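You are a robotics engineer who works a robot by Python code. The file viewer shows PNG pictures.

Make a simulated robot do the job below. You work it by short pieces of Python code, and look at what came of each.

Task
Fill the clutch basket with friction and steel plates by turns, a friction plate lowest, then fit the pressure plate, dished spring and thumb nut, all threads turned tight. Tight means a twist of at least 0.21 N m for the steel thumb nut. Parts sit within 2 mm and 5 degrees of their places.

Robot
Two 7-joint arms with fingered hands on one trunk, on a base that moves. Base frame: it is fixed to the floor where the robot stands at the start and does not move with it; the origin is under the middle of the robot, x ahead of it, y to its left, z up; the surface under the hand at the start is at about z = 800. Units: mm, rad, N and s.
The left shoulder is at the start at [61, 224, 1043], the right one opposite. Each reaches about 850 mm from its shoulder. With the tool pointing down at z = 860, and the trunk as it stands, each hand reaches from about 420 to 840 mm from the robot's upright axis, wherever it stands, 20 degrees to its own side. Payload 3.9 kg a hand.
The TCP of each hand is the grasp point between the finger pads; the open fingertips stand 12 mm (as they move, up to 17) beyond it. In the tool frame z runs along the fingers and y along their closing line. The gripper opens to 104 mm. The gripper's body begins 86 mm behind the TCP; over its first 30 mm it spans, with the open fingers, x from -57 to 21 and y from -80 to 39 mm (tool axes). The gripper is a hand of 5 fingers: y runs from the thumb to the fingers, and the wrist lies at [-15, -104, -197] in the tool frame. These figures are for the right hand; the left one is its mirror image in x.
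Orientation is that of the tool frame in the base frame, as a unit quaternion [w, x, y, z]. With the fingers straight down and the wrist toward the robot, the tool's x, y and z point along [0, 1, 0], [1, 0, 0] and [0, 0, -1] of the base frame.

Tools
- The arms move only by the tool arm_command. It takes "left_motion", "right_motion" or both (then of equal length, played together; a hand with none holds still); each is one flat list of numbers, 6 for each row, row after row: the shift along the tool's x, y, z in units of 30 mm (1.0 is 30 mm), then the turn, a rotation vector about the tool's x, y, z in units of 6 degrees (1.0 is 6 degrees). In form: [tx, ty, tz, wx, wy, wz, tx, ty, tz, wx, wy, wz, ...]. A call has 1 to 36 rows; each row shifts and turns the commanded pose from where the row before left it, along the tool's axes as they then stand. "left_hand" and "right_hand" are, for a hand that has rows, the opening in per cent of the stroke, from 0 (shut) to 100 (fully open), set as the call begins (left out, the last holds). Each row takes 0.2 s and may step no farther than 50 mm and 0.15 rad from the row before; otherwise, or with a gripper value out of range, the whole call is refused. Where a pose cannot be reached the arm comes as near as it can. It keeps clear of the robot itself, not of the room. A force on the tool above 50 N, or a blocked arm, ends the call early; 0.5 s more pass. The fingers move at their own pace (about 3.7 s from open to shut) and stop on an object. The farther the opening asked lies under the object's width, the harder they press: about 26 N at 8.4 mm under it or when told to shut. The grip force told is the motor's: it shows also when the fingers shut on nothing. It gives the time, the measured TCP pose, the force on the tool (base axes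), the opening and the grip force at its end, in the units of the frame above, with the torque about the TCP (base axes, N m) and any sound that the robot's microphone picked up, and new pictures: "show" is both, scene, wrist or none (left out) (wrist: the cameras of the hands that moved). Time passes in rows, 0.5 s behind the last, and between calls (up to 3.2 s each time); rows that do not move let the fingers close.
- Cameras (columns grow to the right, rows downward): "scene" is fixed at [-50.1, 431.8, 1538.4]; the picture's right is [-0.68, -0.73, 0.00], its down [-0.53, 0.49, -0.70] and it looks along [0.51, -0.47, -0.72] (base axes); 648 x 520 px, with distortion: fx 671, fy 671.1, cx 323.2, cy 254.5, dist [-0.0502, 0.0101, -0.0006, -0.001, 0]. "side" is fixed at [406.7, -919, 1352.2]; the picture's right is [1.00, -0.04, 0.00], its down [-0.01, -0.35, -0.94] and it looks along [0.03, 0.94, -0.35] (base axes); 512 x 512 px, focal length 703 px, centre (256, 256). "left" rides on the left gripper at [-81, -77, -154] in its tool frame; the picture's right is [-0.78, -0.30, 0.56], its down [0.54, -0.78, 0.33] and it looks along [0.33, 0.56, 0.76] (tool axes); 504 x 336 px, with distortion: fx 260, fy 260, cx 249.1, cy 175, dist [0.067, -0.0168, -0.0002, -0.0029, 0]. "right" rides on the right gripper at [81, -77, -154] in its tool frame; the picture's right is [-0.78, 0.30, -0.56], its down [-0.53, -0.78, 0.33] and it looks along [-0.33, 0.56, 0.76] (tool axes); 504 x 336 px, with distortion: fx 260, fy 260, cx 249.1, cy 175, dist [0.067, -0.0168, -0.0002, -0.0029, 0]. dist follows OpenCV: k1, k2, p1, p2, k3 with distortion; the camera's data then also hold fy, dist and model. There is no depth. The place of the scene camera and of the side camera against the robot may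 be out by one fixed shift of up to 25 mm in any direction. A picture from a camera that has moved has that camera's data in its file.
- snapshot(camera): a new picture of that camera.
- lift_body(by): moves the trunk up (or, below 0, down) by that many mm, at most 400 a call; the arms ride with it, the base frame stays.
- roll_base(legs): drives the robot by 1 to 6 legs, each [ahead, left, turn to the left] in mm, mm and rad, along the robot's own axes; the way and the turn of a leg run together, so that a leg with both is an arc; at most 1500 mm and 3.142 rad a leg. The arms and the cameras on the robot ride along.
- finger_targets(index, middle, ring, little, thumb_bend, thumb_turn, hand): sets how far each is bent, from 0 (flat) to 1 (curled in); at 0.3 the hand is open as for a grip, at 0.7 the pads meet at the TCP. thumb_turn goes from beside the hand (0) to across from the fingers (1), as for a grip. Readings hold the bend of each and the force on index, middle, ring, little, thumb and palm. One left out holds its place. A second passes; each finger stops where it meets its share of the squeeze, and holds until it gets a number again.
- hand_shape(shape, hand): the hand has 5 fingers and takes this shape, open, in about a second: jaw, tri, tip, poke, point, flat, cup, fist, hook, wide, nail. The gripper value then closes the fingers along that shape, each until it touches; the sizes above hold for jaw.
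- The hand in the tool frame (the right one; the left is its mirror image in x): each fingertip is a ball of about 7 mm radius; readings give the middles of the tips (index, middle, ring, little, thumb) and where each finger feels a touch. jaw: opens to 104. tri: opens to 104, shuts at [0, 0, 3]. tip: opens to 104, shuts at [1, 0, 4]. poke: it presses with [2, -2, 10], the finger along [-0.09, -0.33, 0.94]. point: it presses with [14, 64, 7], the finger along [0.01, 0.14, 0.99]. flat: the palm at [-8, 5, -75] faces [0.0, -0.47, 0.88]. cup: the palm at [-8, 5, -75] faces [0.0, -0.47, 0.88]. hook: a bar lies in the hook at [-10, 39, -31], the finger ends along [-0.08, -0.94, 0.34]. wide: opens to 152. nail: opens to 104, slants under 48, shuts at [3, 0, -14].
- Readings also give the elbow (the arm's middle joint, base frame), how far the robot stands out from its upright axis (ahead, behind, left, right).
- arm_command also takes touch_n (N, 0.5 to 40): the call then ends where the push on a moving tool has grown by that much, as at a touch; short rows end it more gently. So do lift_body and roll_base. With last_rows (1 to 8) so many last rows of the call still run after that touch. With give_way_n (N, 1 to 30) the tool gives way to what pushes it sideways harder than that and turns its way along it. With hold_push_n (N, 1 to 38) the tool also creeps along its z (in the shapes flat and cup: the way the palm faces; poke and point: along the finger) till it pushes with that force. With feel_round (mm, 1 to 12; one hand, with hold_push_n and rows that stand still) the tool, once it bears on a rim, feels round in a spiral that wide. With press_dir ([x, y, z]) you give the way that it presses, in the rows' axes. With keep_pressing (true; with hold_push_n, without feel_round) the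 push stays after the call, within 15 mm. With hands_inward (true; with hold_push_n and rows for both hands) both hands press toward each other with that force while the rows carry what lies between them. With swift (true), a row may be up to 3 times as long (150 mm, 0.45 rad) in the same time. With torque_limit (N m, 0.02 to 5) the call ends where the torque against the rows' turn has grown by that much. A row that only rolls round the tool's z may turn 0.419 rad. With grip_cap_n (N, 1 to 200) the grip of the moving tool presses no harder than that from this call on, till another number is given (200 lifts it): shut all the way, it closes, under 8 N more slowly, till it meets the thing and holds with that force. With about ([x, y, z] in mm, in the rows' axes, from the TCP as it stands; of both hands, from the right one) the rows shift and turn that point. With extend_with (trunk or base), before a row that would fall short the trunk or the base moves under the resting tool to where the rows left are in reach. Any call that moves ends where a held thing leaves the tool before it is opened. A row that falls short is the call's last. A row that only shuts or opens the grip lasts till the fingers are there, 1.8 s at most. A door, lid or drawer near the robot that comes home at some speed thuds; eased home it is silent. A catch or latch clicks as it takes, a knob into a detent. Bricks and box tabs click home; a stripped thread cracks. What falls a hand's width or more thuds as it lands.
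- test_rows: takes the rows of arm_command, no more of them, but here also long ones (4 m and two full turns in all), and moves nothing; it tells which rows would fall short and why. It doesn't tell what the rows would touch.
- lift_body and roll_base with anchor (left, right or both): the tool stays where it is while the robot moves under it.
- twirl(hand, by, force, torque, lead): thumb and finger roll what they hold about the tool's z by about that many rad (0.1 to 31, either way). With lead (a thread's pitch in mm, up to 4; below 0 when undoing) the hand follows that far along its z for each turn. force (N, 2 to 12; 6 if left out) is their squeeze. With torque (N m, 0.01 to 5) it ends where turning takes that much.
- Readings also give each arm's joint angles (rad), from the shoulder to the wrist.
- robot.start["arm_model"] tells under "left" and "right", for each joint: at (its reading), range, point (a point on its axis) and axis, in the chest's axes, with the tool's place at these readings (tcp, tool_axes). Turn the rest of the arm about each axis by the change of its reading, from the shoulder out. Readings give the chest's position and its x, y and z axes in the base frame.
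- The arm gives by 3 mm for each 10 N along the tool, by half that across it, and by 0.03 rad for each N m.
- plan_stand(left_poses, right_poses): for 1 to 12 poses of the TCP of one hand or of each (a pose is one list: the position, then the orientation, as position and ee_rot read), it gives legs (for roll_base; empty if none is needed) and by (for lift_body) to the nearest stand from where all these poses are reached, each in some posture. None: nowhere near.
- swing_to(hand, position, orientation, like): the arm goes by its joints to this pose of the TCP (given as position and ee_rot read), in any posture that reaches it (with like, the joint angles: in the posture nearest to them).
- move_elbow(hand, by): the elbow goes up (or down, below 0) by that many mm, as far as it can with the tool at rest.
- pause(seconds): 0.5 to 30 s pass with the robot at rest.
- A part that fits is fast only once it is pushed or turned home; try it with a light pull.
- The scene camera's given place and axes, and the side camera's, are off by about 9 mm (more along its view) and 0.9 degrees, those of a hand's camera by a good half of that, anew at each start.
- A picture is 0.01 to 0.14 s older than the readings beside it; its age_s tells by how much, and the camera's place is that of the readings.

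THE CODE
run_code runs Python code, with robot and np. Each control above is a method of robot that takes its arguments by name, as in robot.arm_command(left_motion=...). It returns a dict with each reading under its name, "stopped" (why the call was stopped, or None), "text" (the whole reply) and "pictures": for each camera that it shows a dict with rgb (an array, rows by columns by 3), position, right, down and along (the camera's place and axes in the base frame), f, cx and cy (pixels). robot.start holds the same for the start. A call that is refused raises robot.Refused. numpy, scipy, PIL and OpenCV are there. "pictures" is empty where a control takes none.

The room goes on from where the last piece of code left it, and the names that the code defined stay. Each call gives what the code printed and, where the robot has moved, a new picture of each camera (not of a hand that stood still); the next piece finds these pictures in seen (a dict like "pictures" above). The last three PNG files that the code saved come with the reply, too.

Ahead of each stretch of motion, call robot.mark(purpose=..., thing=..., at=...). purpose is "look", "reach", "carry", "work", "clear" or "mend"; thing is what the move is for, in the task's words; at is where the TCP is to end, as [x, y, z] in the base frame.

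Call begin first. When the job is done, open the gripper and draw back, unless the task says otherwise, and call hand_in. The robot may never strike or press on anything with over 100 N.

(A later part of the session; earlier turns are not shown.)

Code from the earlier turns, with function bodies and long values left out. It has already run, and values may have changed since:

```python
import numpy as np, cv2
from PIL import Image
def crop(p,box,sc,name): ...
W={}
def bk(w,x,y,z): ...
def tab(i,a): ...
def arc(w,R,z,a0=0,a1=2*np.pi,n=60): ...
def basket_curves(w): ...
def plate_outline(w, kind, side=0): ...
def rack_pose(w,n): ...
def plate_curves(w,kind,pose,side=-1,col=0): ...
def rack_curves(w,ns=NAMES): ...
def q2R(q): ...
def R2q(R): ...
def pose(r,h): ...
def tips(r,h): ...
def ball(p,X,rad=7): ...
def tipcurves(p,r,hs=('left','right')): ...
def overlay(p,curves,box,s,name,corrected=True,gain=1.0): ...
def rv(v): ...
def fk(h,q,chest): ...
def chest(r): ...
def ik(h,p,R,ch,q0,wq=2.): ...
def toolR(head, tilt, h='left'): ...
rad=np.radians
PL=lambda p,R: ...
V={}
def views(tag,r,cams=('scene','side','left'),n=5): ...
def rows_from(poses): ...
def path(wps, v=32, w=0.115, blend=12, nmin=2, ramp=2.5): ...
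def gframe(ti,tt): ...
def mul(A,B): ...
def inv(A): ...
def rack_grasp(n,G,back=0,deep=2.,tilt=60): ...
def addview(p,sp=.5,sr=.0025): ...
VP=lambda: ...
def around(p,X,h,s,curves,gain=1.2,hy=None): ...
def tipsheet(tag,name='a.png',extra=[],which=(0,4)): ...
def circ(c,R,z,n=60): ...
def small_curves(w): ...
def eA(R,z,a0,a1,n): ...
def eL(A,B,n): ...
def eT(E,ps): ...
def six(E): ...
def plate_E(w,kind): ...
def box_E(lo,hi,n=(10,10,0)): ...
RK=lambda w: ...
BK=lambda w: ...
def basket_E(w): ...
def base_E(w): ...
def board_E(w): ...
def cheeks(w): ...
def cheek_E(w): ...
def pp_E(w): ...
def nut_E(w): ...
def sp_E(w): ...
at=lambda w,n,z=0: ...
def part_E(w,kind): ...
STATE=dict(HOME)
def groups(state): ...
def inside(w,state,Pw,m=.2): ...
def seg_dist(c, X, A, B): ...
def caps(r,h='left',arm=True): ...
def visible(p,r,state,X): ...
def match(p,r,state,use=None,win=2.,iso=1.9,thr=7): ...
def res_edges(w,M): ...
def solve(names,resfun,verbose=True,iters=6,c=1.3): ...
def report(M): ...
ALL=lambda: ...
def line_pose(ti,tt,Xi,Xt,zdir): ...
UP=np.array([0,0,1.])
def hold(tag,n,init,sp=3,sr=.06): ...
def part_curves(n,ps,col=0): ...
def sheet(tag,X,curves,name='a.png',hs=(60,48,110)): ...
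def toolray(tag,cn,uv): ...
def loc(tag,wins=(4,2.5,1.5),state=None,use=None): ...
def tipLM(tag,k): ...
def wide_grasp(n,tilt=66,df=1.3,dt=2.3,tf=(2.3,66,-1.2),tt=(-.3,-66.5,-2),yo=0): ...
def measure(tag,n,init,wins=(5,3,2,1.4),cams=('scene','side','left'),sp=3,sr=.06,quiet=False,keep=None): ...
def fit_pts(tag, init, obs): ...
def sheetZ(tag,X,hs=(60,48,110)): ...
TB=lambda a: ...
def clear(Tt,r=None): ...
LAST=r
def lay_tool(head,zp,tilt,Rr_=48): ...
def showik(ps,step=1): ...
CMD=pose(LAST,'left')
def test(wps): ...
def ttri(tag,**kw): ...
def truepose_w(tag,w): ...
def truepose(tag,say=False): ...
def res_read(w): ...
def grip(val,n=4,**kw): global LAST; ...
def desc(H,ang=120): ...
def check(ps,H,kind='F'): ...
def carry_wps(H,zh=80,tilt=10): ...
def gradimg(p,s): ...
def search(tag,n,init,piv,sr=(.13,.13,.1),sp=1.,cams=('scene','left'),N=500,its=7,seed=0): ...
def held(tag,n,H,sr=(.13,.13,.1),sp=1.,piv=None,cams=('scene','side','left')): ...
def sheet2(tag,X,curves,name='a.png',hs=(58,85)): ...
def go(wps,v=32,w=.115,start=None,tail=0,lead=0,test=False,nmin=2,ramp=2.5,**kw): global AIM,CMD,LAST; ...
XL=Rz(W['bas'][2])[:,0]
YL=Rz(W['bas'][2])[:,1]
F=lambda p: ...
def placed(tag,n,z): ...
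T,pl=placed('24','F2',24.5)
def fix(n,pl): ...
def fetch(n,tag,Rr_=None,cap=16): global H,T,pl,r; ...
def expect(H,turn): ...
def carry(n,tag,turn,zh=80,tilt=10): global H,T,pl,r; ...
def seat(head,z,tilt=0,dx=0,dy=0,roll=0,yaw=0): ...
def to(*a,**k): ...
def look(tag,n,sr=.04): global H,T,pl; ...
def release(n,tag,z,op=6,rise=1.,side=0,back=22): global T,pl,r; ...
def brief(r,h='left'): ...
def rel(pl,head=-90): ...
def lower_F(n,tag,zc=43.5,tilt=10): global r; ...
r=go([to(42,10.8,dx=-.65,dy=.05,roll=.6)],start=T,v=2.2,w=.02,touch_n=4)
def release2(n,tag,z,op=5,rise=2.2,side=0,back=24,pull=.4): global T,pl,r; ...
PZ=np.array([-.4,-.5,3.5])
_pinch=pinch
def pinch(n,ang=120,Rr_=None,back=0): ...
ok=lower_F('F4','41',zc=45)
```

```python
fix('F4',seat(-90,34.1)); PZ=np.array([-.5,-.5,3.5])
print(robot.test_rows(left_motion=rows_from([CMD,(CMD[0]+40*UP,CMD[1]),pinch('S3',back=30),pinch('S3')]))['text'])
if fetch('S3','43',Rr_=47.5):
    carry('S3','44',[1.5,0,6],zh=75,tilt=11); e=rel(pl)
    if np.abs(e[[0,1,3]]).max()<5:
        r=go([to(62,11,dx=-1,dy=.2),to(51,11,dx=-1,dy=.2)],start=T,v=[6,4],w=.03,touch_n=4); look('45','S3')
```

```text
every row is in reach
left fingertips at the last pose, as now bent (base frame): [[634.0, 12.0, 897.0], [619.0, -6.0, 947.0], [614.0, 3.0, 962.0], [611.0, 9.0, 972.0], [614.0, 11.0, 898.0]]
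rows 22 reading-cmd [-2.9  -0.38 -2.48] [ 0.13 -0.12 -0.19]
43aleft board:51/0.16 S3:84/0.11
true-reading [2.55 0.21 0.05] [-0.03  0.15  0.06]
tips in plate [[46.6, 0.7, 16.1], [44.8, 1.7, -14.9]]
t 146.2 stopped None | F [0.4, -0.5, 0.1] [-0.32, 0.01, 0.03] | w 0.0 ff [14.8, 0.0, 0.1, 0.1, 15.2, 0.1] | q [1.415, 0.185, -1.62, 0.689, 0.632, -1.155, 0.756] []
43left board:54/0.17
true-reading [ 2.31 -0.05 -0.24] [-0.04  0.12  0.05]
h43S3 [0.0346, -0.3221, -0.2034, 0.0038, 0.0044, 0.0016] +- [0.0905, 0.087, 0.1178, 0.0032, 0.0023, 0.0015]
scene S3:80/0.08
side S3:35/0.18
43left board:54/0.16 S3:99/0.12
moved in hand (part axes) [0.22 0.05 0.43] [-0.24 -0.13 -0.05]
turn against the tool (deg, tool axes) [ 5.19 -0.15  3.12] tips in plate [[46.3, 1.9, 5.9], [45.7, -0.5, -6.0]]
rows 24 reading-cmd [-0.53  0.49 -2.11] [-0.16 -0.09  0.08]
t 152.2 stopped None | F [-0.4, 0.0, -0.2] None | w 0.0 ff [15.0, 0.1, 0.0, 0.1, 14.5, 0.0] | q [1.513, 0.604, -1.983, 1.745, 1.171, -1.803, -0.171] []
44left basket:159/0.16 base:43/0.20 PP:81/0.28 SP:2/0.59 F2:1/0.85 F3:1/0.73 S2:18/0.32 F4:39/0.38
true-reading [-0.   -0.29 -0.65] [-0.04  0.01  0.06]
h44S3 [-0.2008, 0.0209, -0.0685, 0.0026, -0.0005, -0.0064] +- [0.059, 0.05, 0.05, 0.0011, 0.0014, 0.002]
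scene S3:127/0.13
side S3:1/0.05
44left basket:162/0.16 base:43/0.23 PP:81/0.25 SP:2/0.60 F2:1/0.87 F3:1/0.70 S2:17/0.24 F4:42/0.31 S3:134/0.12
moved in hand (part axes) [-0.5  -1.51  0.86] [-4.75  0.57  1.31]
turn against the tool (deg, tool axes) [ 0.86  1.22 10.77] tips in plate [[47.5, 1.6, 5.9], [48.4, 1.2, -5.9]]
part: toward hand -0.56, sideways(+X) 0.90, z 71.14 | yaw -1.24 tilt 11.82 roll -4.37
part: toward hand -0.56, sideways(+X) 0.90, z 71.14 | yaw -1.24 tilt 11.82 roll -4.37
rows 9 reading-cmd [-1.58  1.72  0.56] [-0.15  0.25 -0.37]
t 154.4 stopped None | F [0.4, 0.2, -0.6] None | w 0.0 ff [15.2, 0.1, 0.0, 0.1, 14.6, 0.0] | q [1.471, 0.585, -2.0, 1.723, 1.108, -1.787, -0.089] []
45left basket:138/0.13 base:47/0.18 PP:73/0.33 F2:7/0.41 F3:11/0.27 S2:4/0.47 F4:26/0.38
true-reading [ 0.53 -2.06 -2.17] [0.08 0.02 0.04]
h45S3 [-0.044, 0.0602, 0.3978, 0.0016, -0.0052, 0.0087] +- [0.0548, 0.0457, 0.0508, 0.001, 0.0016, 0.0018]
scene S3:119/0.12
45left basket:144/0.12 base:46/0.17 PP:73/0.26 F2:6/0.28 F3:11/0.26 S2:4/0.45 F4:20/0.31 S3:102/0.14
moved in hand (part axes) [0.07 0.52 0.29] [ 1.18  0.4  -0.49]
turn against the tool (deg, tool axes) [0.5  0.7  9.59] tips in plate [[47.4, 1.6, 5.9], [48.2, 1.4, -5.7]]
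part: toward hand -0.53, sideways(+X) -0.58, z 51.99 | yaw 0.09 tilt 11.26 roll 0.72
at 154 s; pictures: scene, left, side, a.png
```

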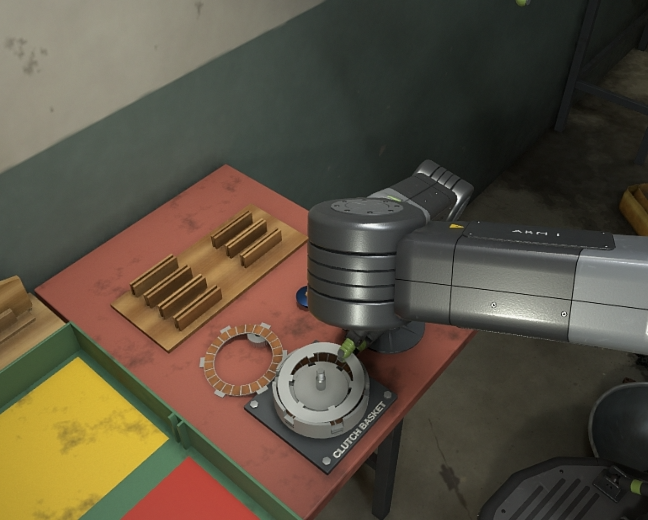

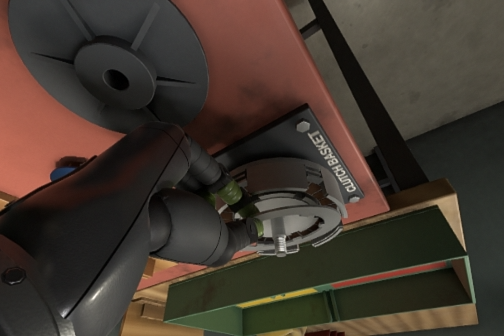

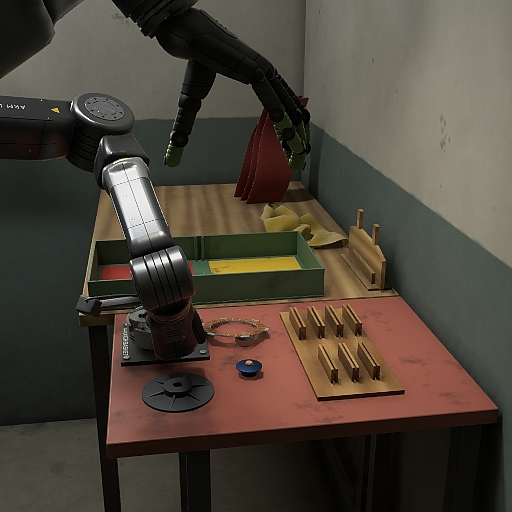

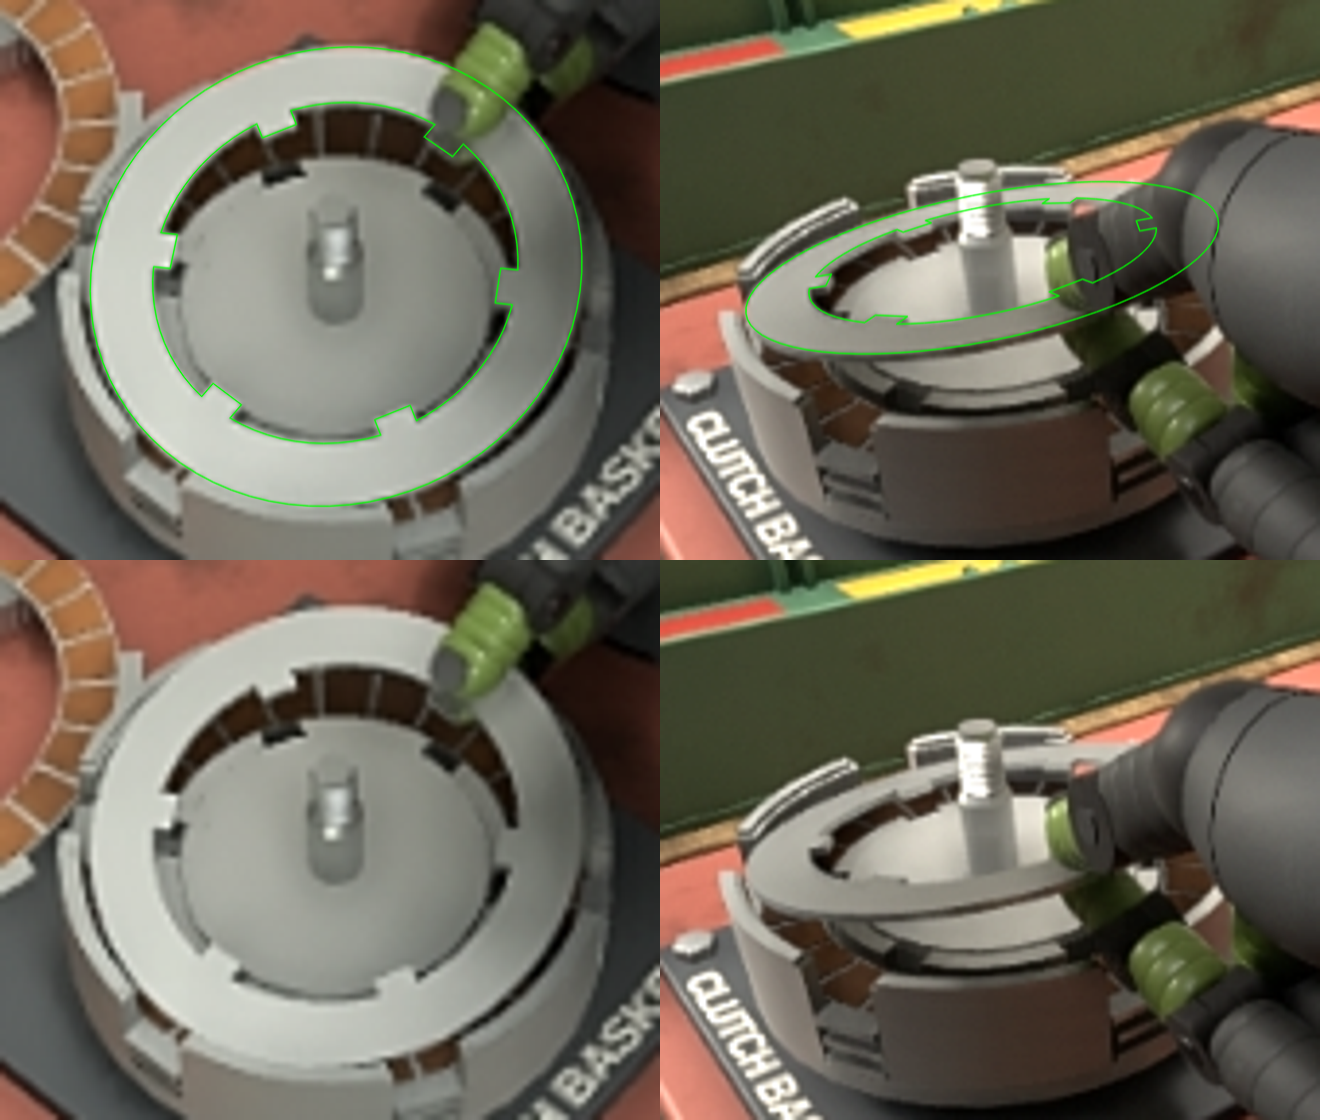

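```python
r=go([to(47.2,11.6,dx=-1.1,dy=.1)],start=T,v=1.8,w=.02,touch_n=4); look('46','S3'); e=rel(pl)
clear(T)
```

```text
rows 6 reading-cmd [-1.62 -0.49 -1.54] [-0.07 -0.03 -0.29]
t 155.7 stopped None | F [0.5, 0.3, -0.9] None | w 0.0 ff [15.3, 0.0, 0.1, 0.0, 14.6, 0.0] | q [1.463, 0.585, -1.998, 1.712, 1.108, -1.775, -0.098] []
46left basket:156/0.13 base:44/0.20 PP:78/0.28 F2:6/0.35 F3:11/0.25 S2:6/0.81 F4:18/0.28
true-reading [ 0.37 -0.42  0.2 ] [-0.13  0.02  0.14]
h46S3 [-0.1704, 0.1233, 0.131, 0.0014, -0.0023, 0.0035] +- [0.0601, 0.0519, 0.05, 0.0011, 0.0015, 0.002]
scene S3:91/0.14
46left basket:152/0.14 base:44/0.23 PP:72/0.23 F2:7/0.33 F3:10/0.26 S2:4/0.33 F4:20/0.27 S3:113/0.12
moved in hand (part axes) [-0.04  0.04  0.05] [-0.01  0.05  0.04]
turn against the tool (deg, tool axes) [0.45 0.74 9.6 ] tips in plate [[47.4, 1.5, 5.9], [48.3, 1.4, -5.7]]
part: toward hand -0.54, sideways(+X) -0.29, z 47.32 | yaw 0.13 tilt 11.79 roll 0.24
part: toward hand -0.54, sideways(+X) -0.29, z 47.32 | yaw 0.13 tilt 11.79 roll 0.24
tips x,y,z,R in basket frame
 [[  -1.69  -47.06   51.21   47.09]
 [   8.31 -103.99   74.39  104.32]
 [  24.33 -110.87   80.28  113.5 ]
 [  35.94 -113.37   84.45  118.93]
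 [  -1.56  -45.57   62.75   45.6 ]]
at 156 s; pictures: scene, left, side, a.png
```

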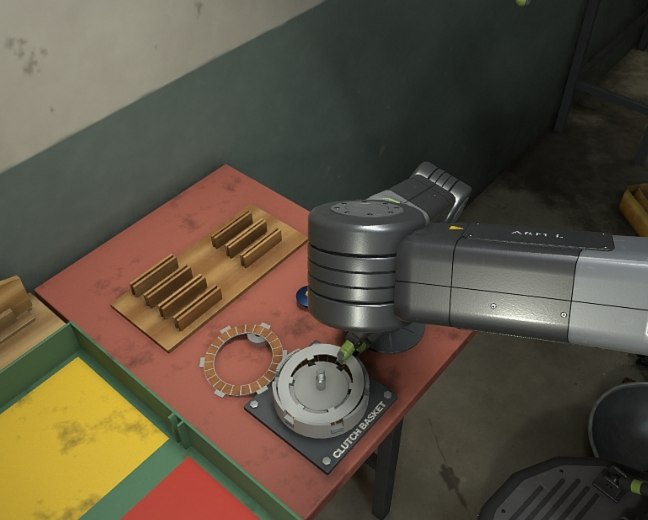

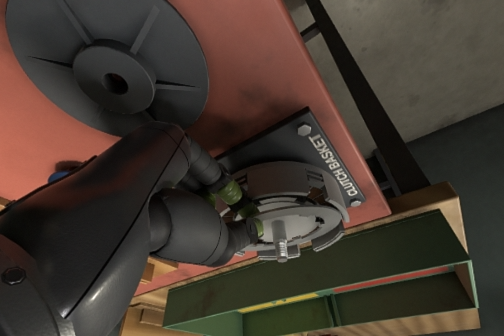

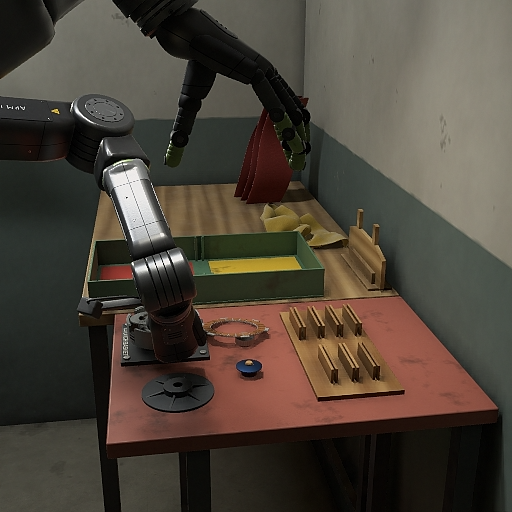

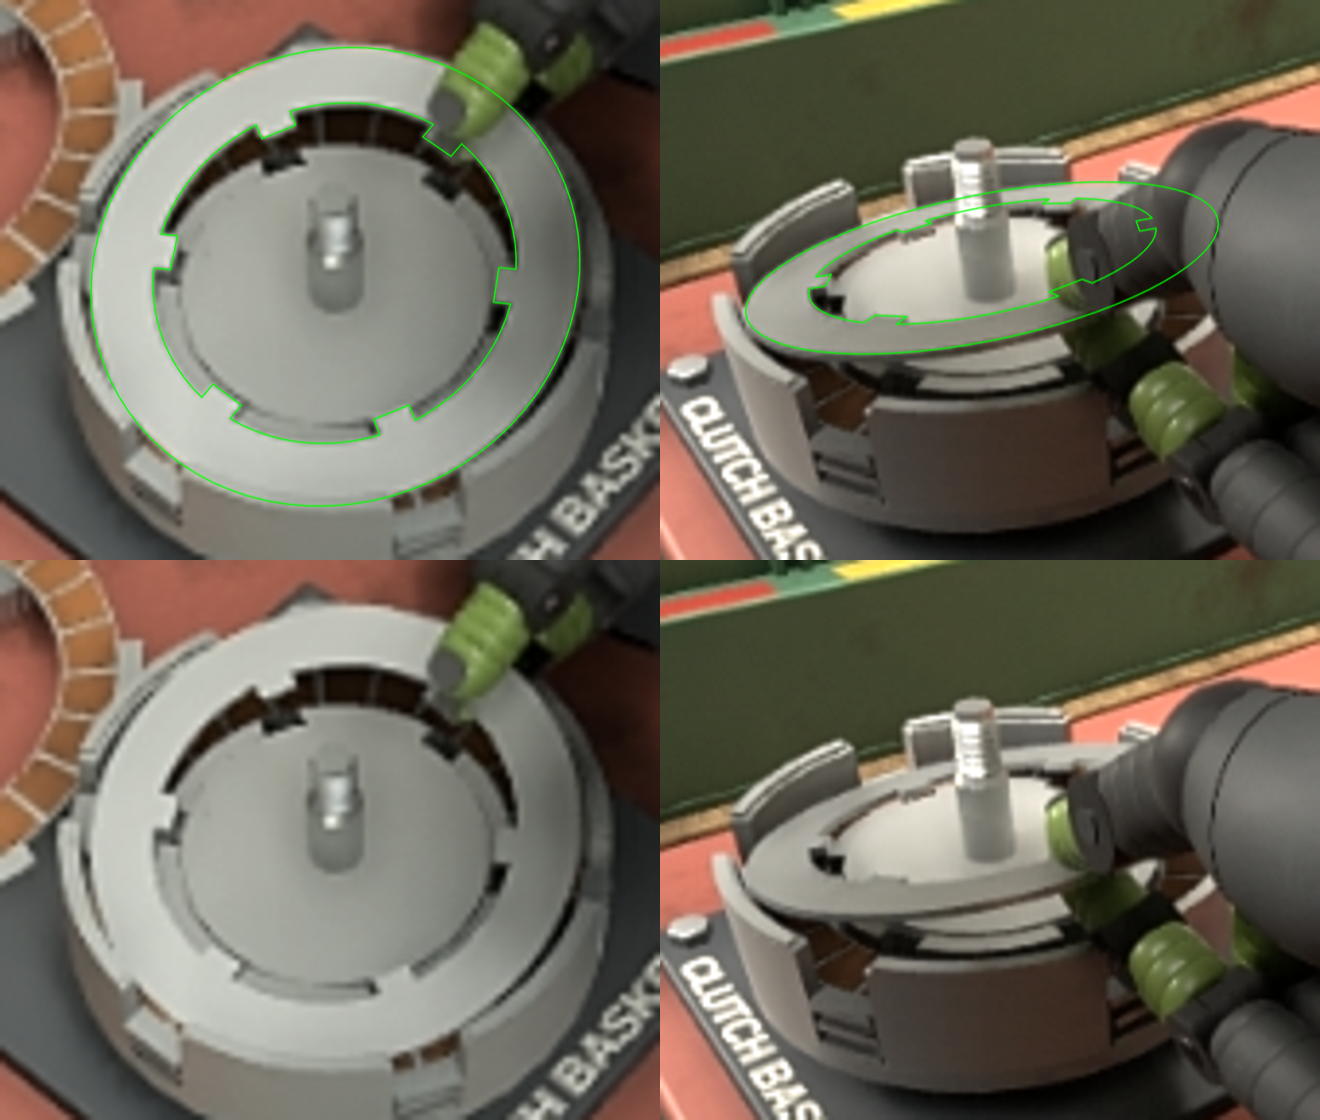

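```python
IDX=np.array([-.8,11,3.8])
def idx_pose(xyz,pitch,R0):
    R=rv(-XL*rad(pitch))@R0; return bk(W,*xyz)-R@IDX,R
R46=T[1]
w1=idx_pose((-.6,-47.5,50.8),6,R46); w2=idx_pose((-.6,-50,44.9),27,R46); print(w2[1][:,2])
go([w1,w2],start=T,v=[2,3],w=.06,test=True)
r=go([w1,w2],start=T,v=[2,3],w=.06,left_hand=8); brief(r); views('47',r)
def free(tag,n,init,sr=.03,sp=1.):
    T=loc(tag,state=STATE|{n:lambda w:init},use=[k for k in list(STATE)+['board','base','basket'] if k!=n]); keep={k:W[k] for k in ('vp_'+tag+'left','vr_'+tag+'left')}
    p0=search(tag,n,init,init[0],sr=sr,sp=sp); pl=measure(tag,n,p0,keep=keep,wins=(2,1.4,1.2)); rel(pl); sheet2(tag,pl[0],part_curves(n,pl)); return truepose(tag),pl
T,pl=free('47','S3',seat(-90,44.6,8.9,dx=-1)); clear(T); print(r.get('left_touch'))
```

```text
[-0.11  0.77 -0.63]
12 every row is in reach
left fingertips at the last pose, as now bent (base frame): [[301.0, 92.0, 850.0], [316.0, 53.0, 896.0], [332.0, 51.0, 904.0], [344.0, 52.0, 909.0], [300.0, 99.0, 859.0]]
rows 12 reading-cmd [-1.99  0.96 -1.78] [-0.11  0.2  -0.28]
t 158.4 stopped None | F [-0.5, -0.3, 0.1] None | w 6.4 ff [0.8, 0.0, 0.0, 0.1, 0.0, 0.0] | q [1.485, 0.894, -1.85, 1.873, 1.197, -1.438, -0.253] []
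47left basket:160/0.17 base:50/0.19 board:42/0.12 PP:78/0.25 F1:72/0.40 F2:1/0.45 S2:2/0.44 F4:14/0.13
true-reading [ 1.39 -0.39 -0.11] [ 0.34 -0.42 -0.01]
h47S3 [-0.1387, -0.6363, 0.9, -0.0036, -0.0041, 0.0002] +- [0.092, 0.225, 0.2426, 0.0022, 0.0019, 0.0027]
side S3:14/0.21
47left basket:161/0.16 base:52/0.19 board:43/0.10 PP:78/0.23 F1:70/0.40 F2:1/0.49 S2:3/0.44 F4:15/0.14 S3:84/0.09
part: toward hand -1.12, sideways(+X) -0.02, z 45.02 | yaw 0.64 tilt 9.07 roll 0.07
tips x,y,z,R in basket frame
 [[ -0.44 -47.91  45.9   47.92]
 [  6.57 -86.74  94.34  86.98]
 [ 23.78 -90.56 103.65  93.63]
 [ 35.37 -90.96 108.54  97.6 ]
 [ -2.41 -35.53  60.64  35.61]]
[[3.3, 12.7, -3.8], None, None, None, None]
at 158 s; pictures: scene, left, side, a.png
```

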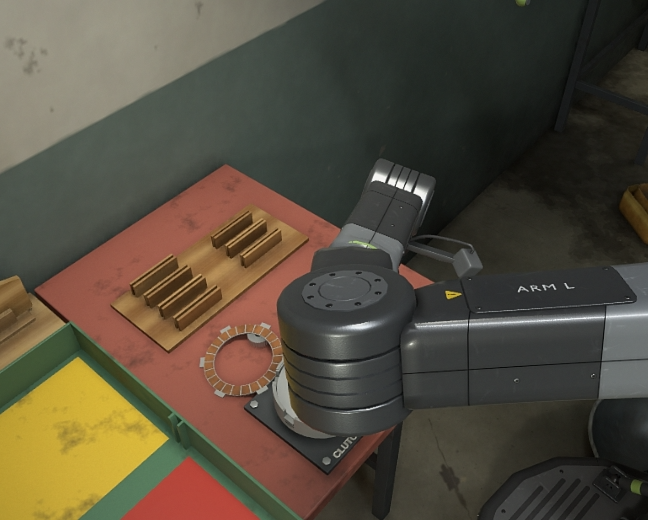

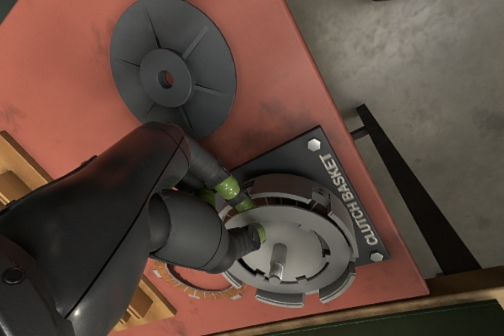

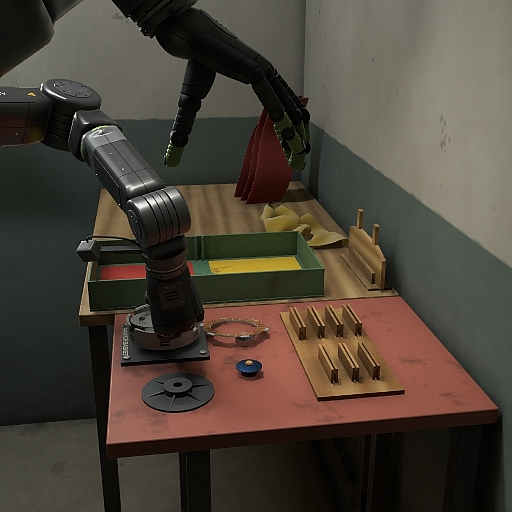

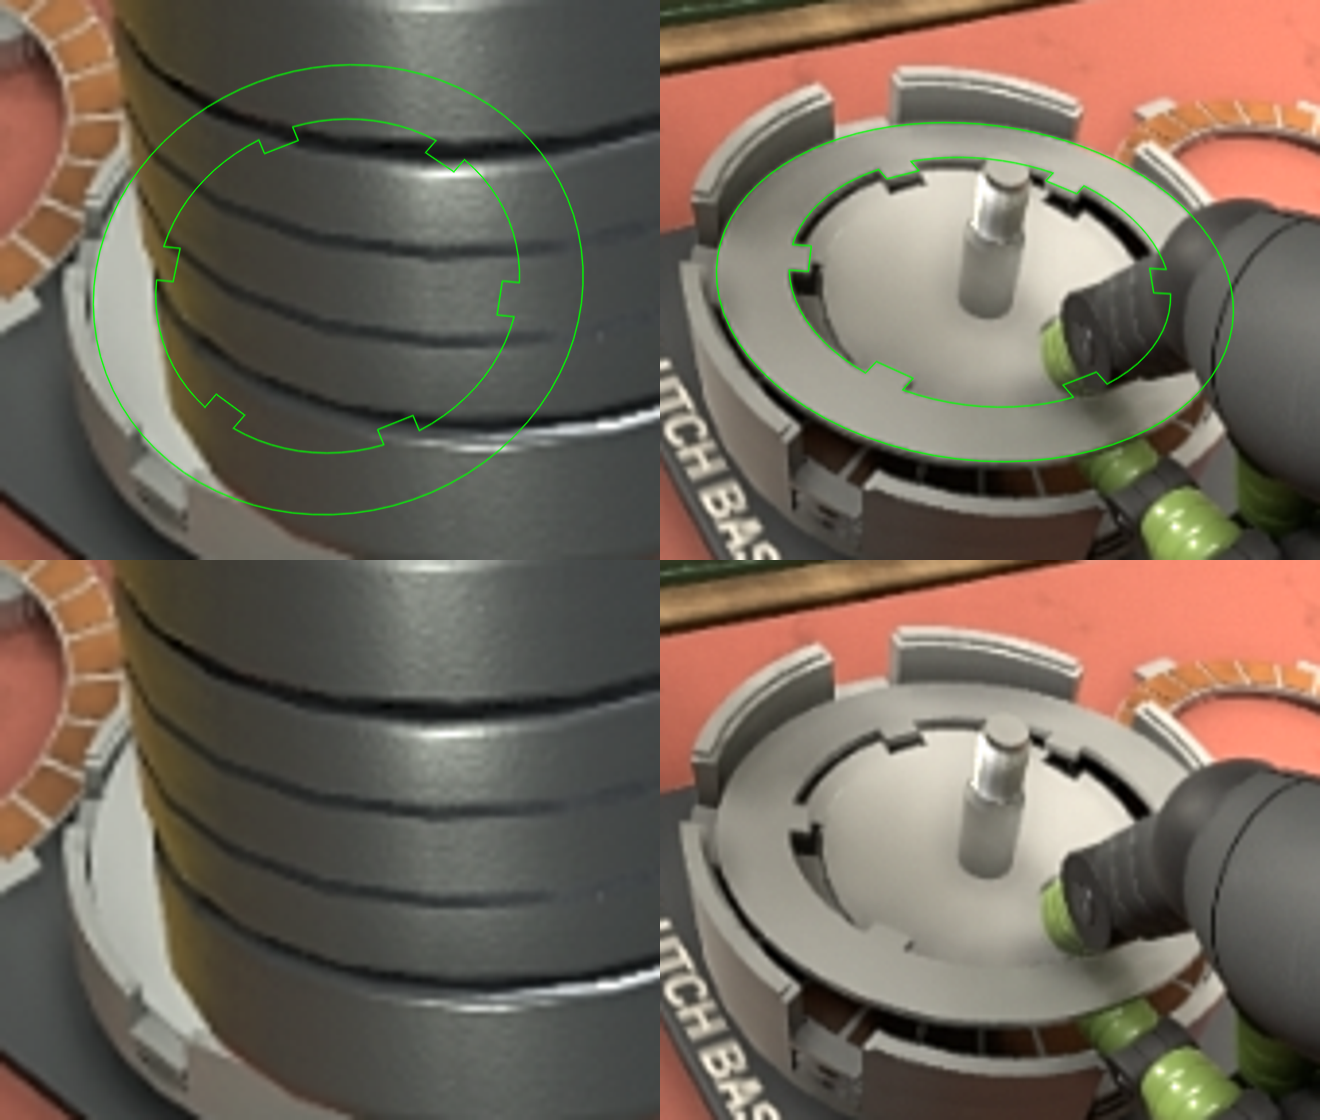

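```python
out=(CMD[0]-18*YL-.5*XL+.6*UP,CMD[1])
robot.mark(purpose='clear',thing='steel plate',at=F(out[0]))
r=go([(CMD[0]-1.5*YL-.6*XL+.6*UP,CMD[1]),out],v=[1,3],left_hand=12); brief(r); views('48',r)
T,pl=free('48','S3',seat(-90,37,0),sr=.02); clear(T)
```

```text
rows 10 reading-cmd [-1.79  1.09 -1.98] [-0.01  0.22 -0.28]
t 161.0 stopped None | F [-1.1, -0.3, -0.7] None | w 13.0 ff [0.0, 0.0, 0.1, 0.0, 0.0, 0.0] | q [1.478, 0.848, -1.84, 1.874, 1.203, -1.457, -0.213] []
48left basket:209/0.15 base:54/0.16 board:38/0.10 PP:74/0.18 F1:85/0.23 F2:1/0.95 F4:18/0.17
true-reading [ 0.4  -0.7   0.07] [ 0.02 -0.11  0.09]
h48S3 [0.2164, 0.1491, -0.0086, 0.0001, 0.0029, 0.0053] +- [0.1079, 0.1591, 0.1964, 0.0037, 0.0028, 0.0038]
scene S3:4/0.09
side S3:5/0.07
48left basket:199/0.15 base:53/0.16 board:38/0.10 PP:74/0.19 F1:87/0.22 F2:1/0.98 F3:1/0.88 S2:1/0.62 F4:22/0.19 S3:64/0.13
part: toward hand -0.80, sideways(+X) 1.46, z 35.93 | yaw 0.44 tilt 0.17 roll -1.13
tips x,y,z,R in basket frame
 [[   0.66  -67.32   43.38   67.32]
 [   6.94  -96.2    88.58   96.45]
 [  22.01  -98.56   99.43  100.98]
 [  32.57 -101.31  105.3   106.42]
 [  -4.29  -51.79   64.04   51.97]]
at 161 s; pictures: scene, left, side, a.png
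```

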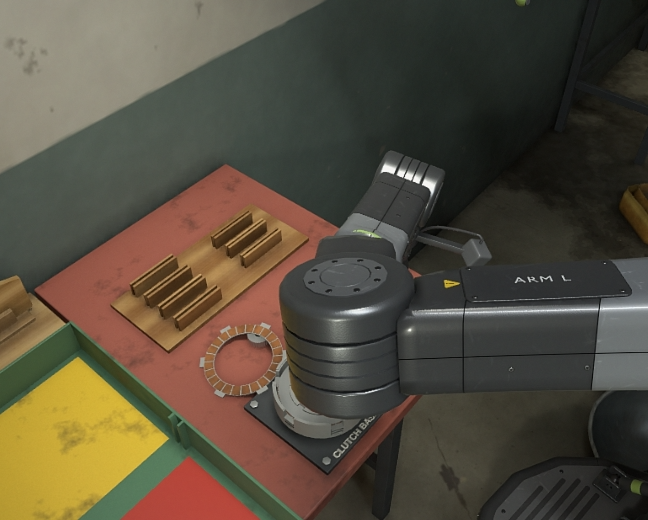

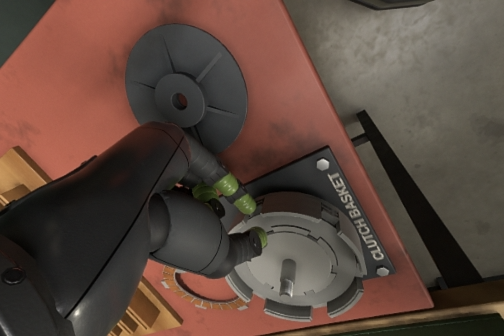

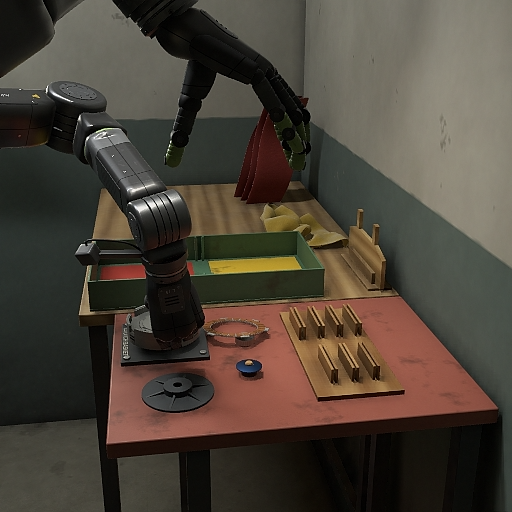

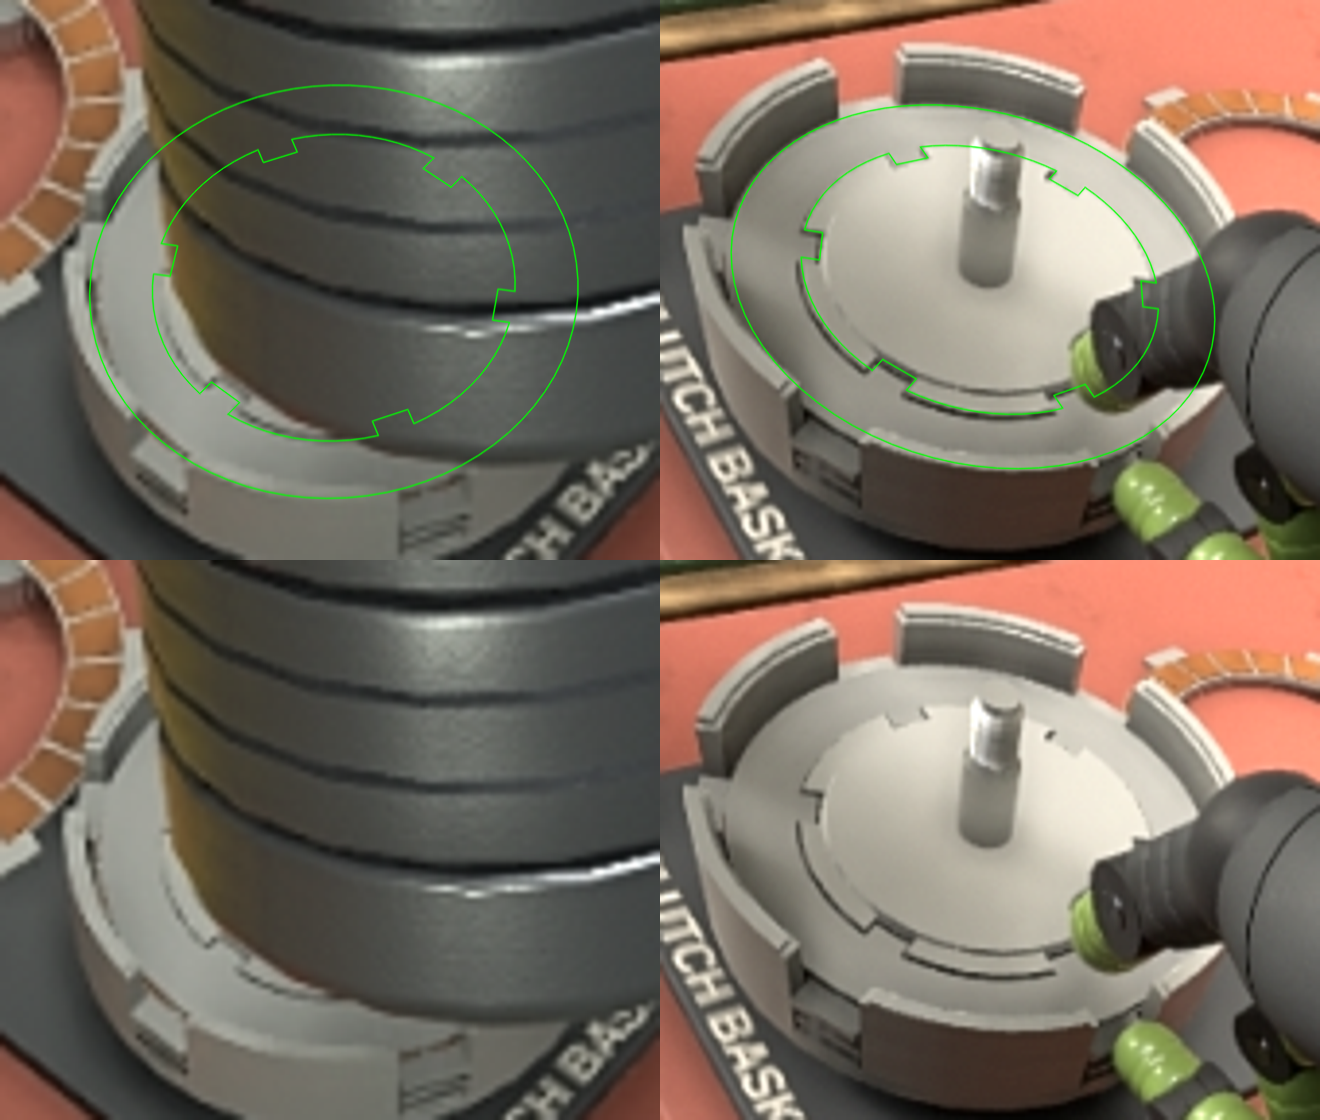

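```python
import inspect
print(LAST['text'])
p=V['48']['left']
X=bk(W,0,0,36)
ims=[]
for cv in (part_curves('S3',seat(-90,36.4)),[]):
    im,b=around(p,X,95,5,cv,gain=1.5,hy=75); ims.append(im[::-1,::-1])
Image.fromarray(np.vstack(ims)).save('a.png')
crop(V['48']['scene'],(0,0,648,520),2,'b.png')
crop(V['48']['side'],(100,250,400,420),4,'c.png')
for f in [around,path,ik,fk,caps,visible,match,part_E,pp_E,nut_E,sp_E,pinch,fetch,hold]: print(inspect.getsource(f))
```

```text
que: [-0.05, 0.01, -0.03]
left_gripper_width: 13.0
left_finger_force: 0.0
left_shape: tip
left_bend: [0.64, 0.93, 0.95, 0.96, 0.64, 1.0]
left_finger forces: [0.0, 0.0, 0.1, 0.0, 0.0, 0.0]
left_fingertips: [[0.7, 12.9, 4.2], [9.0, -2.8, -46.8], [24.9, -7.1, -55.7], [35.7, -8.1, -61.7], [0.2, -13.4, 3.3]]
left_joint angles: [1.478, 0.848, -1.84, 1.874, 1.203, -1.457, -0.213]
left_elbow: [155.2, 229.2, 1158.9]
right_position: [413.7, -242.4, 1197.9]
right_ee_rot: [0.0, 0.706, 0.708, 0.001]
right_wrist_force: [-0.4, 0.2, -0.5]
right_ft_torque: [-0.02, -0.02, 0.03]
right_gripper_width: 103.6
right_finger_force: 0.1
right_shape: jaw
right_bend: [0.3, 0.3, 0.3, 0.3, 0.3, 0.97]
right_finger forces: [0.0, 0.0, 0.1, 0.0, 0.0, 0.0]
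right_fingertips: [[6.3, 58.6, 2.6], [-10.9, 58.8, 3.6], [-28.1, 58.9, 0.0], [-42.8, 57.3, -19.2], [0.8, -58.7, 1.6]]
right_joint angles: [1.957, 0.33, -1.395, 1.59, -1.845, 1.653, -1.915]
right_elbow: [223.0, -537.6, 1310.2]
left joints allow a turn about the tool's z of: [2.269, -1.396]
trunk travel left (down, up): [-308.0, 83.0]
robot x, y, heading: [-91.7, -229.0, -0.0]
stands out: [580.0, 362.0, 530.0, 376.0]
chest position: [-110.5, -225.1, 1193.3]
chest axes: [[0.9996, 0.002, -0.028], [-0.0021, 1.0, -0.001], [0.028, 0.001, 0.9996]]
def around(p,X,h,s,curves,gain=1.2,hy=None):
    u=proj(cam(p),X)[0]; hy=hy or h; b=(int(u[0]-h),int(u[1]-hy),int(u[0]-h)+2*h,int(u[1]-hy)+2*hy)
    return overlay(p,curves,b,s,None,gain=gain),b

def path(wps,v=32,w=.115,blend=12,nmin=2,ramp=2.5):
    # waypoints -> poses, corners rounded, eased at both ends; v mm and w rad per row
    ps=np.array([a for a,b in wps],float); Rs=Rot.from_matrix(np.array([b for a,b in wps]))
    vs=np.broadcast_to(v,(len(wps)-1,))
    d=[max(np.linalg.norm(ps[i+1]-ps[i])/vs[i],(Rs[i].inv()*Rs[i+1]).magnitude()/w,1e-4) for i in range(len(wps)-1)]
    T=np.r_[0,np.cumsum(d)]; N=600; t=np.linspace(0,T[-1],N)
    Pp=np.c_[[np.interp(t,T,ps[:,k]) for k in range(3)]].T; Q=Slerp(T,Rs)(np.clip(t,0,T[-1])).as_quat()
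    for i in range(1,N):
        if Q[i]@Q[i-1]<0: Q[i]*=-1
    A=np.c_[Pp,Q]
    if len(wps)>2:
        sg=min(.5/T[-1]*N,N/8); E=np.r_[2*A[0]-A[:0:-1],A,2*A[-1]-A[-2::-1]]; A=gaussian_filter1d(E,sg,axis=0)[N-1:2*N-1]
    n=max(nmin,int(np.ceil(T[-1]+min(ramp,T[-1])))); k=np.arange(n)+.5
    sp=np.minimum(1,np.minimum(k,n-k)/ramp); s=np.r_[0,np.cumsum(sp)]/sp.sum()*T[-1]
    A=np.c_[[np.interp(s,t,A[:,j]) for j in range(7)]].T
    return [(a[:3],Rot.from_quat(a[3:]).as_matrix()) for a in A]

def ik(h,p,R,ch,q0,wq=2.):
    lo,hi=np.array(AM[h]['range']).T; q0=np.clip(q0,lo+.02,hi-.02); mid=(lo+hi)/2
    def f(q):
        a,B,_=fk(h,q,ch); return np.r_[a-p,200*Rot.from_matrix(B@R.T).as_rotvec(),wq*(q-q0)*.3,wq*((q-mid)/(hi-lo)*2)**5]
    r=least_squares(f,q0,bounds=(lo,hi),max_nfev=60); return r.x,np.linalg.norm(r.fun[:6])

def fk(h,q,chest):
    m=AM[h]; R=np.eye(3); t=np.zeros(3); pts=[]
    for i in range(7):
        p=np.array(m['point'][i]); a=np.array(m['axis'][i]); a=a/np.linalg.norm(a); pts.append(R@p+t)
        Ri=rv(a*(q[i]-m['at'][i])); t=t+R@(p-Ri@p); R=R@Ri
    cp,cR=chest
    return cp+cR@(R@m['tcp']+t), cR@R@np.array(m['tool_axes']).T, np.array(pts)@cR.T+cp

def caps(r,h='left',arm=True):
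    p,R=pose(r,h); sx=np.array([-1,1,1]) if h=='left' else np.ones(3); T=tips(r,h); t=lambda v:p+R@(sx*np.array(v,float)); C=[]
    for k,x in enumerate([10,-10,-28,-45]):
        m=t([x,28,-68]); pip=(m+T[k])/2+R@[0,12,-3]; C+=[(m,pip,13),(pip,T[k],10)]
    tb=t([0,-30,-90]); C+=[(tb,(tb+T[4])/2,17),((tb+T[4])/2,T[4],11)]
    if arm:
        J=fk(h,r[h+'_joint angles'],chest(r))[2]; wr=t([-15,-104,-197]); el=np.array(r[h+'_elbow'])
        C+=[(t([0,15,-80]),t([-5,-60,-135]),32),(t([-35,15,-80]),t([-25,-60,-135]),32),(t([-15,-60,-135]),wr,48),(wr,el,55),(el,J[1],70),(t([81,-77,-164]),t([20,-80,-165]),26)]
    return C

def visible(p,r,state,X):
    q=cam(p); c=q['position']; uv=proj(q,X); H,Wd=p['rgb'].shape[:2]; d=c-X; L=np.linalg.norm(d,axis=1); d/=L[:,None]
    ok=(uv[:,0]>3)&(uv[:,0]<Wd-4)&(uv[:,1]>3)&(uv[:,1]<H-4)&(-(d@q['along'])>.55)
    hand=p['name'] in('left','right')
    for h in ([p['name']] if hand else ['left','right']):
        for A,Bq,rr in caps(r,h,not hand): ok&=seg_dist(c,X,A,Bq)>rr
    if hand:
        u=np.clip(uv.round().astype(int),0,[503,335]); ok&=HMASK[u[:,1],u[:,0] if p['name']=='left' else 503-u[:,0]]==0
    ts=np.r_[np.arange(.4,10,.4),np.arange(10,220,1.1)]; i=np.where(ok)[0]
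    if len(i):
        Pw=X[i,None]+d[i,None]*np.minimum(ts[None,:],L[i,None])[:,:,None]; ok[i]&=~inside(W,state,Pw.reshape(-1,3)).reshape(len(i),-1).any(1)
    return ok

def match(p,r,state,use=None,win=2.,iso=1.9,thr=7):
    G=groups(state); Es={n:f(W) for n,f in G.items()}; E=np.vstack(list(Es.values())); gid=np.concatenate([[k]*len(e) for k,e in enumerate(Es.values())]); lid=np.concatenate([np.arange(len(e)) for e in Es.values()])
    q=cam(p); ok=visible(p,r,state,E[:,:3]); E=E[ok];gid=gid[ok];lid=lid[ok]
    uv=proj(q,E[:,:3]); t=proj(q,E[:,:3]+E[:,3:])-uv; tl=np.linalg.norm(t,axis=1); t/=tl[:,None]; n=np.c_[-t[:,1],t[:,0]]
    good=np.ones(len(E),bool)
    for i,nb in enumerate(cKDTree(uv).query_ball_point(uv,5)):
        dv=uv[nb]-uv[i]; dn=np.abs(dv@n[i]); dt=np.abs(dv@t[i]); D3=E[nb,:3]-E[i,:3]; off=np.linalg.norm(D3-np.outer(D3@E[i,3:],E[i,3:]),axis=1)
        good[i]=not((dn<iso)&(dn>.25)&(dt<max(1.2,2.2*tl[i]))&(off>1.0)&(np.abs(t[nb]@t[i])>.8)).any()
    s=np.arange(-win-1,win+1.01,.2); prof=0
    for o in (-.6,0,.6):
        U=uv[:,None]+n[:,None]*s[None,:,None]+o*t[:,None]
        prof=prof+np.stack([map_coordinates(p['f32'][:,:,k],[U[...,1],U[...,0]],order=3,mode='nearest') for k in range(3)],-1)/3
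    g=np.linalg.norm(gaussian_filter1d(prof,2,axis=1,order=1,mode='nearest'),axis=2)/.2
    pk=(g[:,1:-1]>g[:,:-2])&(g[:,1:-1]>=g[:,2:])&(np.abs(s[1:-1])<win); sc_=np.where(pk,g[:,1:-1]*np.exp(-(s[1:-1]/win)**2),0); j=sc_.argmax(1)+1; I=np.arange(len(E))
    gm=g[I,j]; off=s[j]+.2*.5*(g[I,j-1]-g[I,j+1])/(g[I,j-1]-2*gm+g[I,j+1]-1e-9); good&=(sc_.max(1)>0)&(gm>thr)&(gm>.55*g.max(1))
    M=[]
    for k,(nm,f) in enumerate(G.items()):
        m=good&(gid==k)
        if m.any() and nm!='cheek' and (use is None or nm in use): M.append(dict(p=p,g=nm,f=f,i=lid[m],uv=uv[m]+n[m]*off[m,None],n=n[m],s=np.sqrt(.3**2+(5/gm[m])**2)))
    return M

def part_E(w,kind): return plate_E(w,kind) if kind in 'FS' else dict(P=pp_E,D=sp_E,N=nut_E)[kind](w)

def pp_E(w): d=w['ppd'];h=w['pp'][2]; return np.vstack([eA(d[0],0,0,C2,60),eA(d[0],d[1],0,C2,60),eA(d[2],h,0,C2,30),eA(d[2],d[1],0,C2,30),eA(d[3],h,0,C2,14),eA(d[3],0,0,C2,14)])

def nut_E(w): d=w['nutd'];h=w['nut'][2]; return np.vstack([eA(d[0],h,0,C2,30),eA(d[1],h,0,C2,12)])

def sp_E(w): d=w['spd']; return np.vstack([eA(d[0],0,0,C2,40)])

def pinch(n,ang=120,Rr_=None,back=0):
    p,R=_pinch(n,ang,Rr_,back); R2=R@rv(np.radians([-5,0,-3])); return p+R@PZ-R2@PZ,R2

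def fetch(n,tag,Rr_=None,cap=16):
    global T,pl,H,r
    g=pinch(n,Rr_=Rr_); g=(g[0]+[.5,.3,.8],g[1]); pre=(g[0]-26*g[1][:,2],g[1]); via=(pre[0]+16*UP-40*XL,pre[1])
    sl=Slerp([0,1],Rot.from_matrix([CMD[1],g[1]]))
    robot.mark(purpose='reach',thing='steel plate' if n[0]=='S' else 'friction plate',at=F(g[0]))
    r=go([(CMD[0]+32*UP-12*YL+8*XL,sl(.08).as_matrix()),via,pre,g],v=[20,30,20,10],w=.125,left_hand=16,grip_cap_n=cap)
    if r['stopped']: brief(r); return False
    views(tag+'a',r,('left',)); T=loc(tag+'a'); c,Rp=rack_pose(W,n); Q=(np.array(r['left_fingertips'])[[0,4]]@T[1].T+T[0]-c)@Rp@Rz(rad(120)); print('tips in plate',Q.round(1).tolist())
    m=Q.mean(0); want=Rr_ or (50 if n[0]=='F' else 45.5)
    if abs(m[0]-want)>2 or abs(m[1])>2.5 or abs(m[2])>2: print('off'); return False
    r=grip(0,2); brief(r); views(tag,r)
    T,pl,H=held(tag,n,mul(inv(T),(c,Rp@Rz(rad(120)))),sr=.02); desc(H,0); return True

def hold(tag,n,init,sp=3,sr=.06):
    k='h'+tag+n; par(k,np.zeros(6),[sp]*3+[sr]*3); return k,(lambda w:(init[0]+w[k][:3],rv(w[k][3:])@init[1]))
at 161 s; pictures: a.png, b.png, c.png
```

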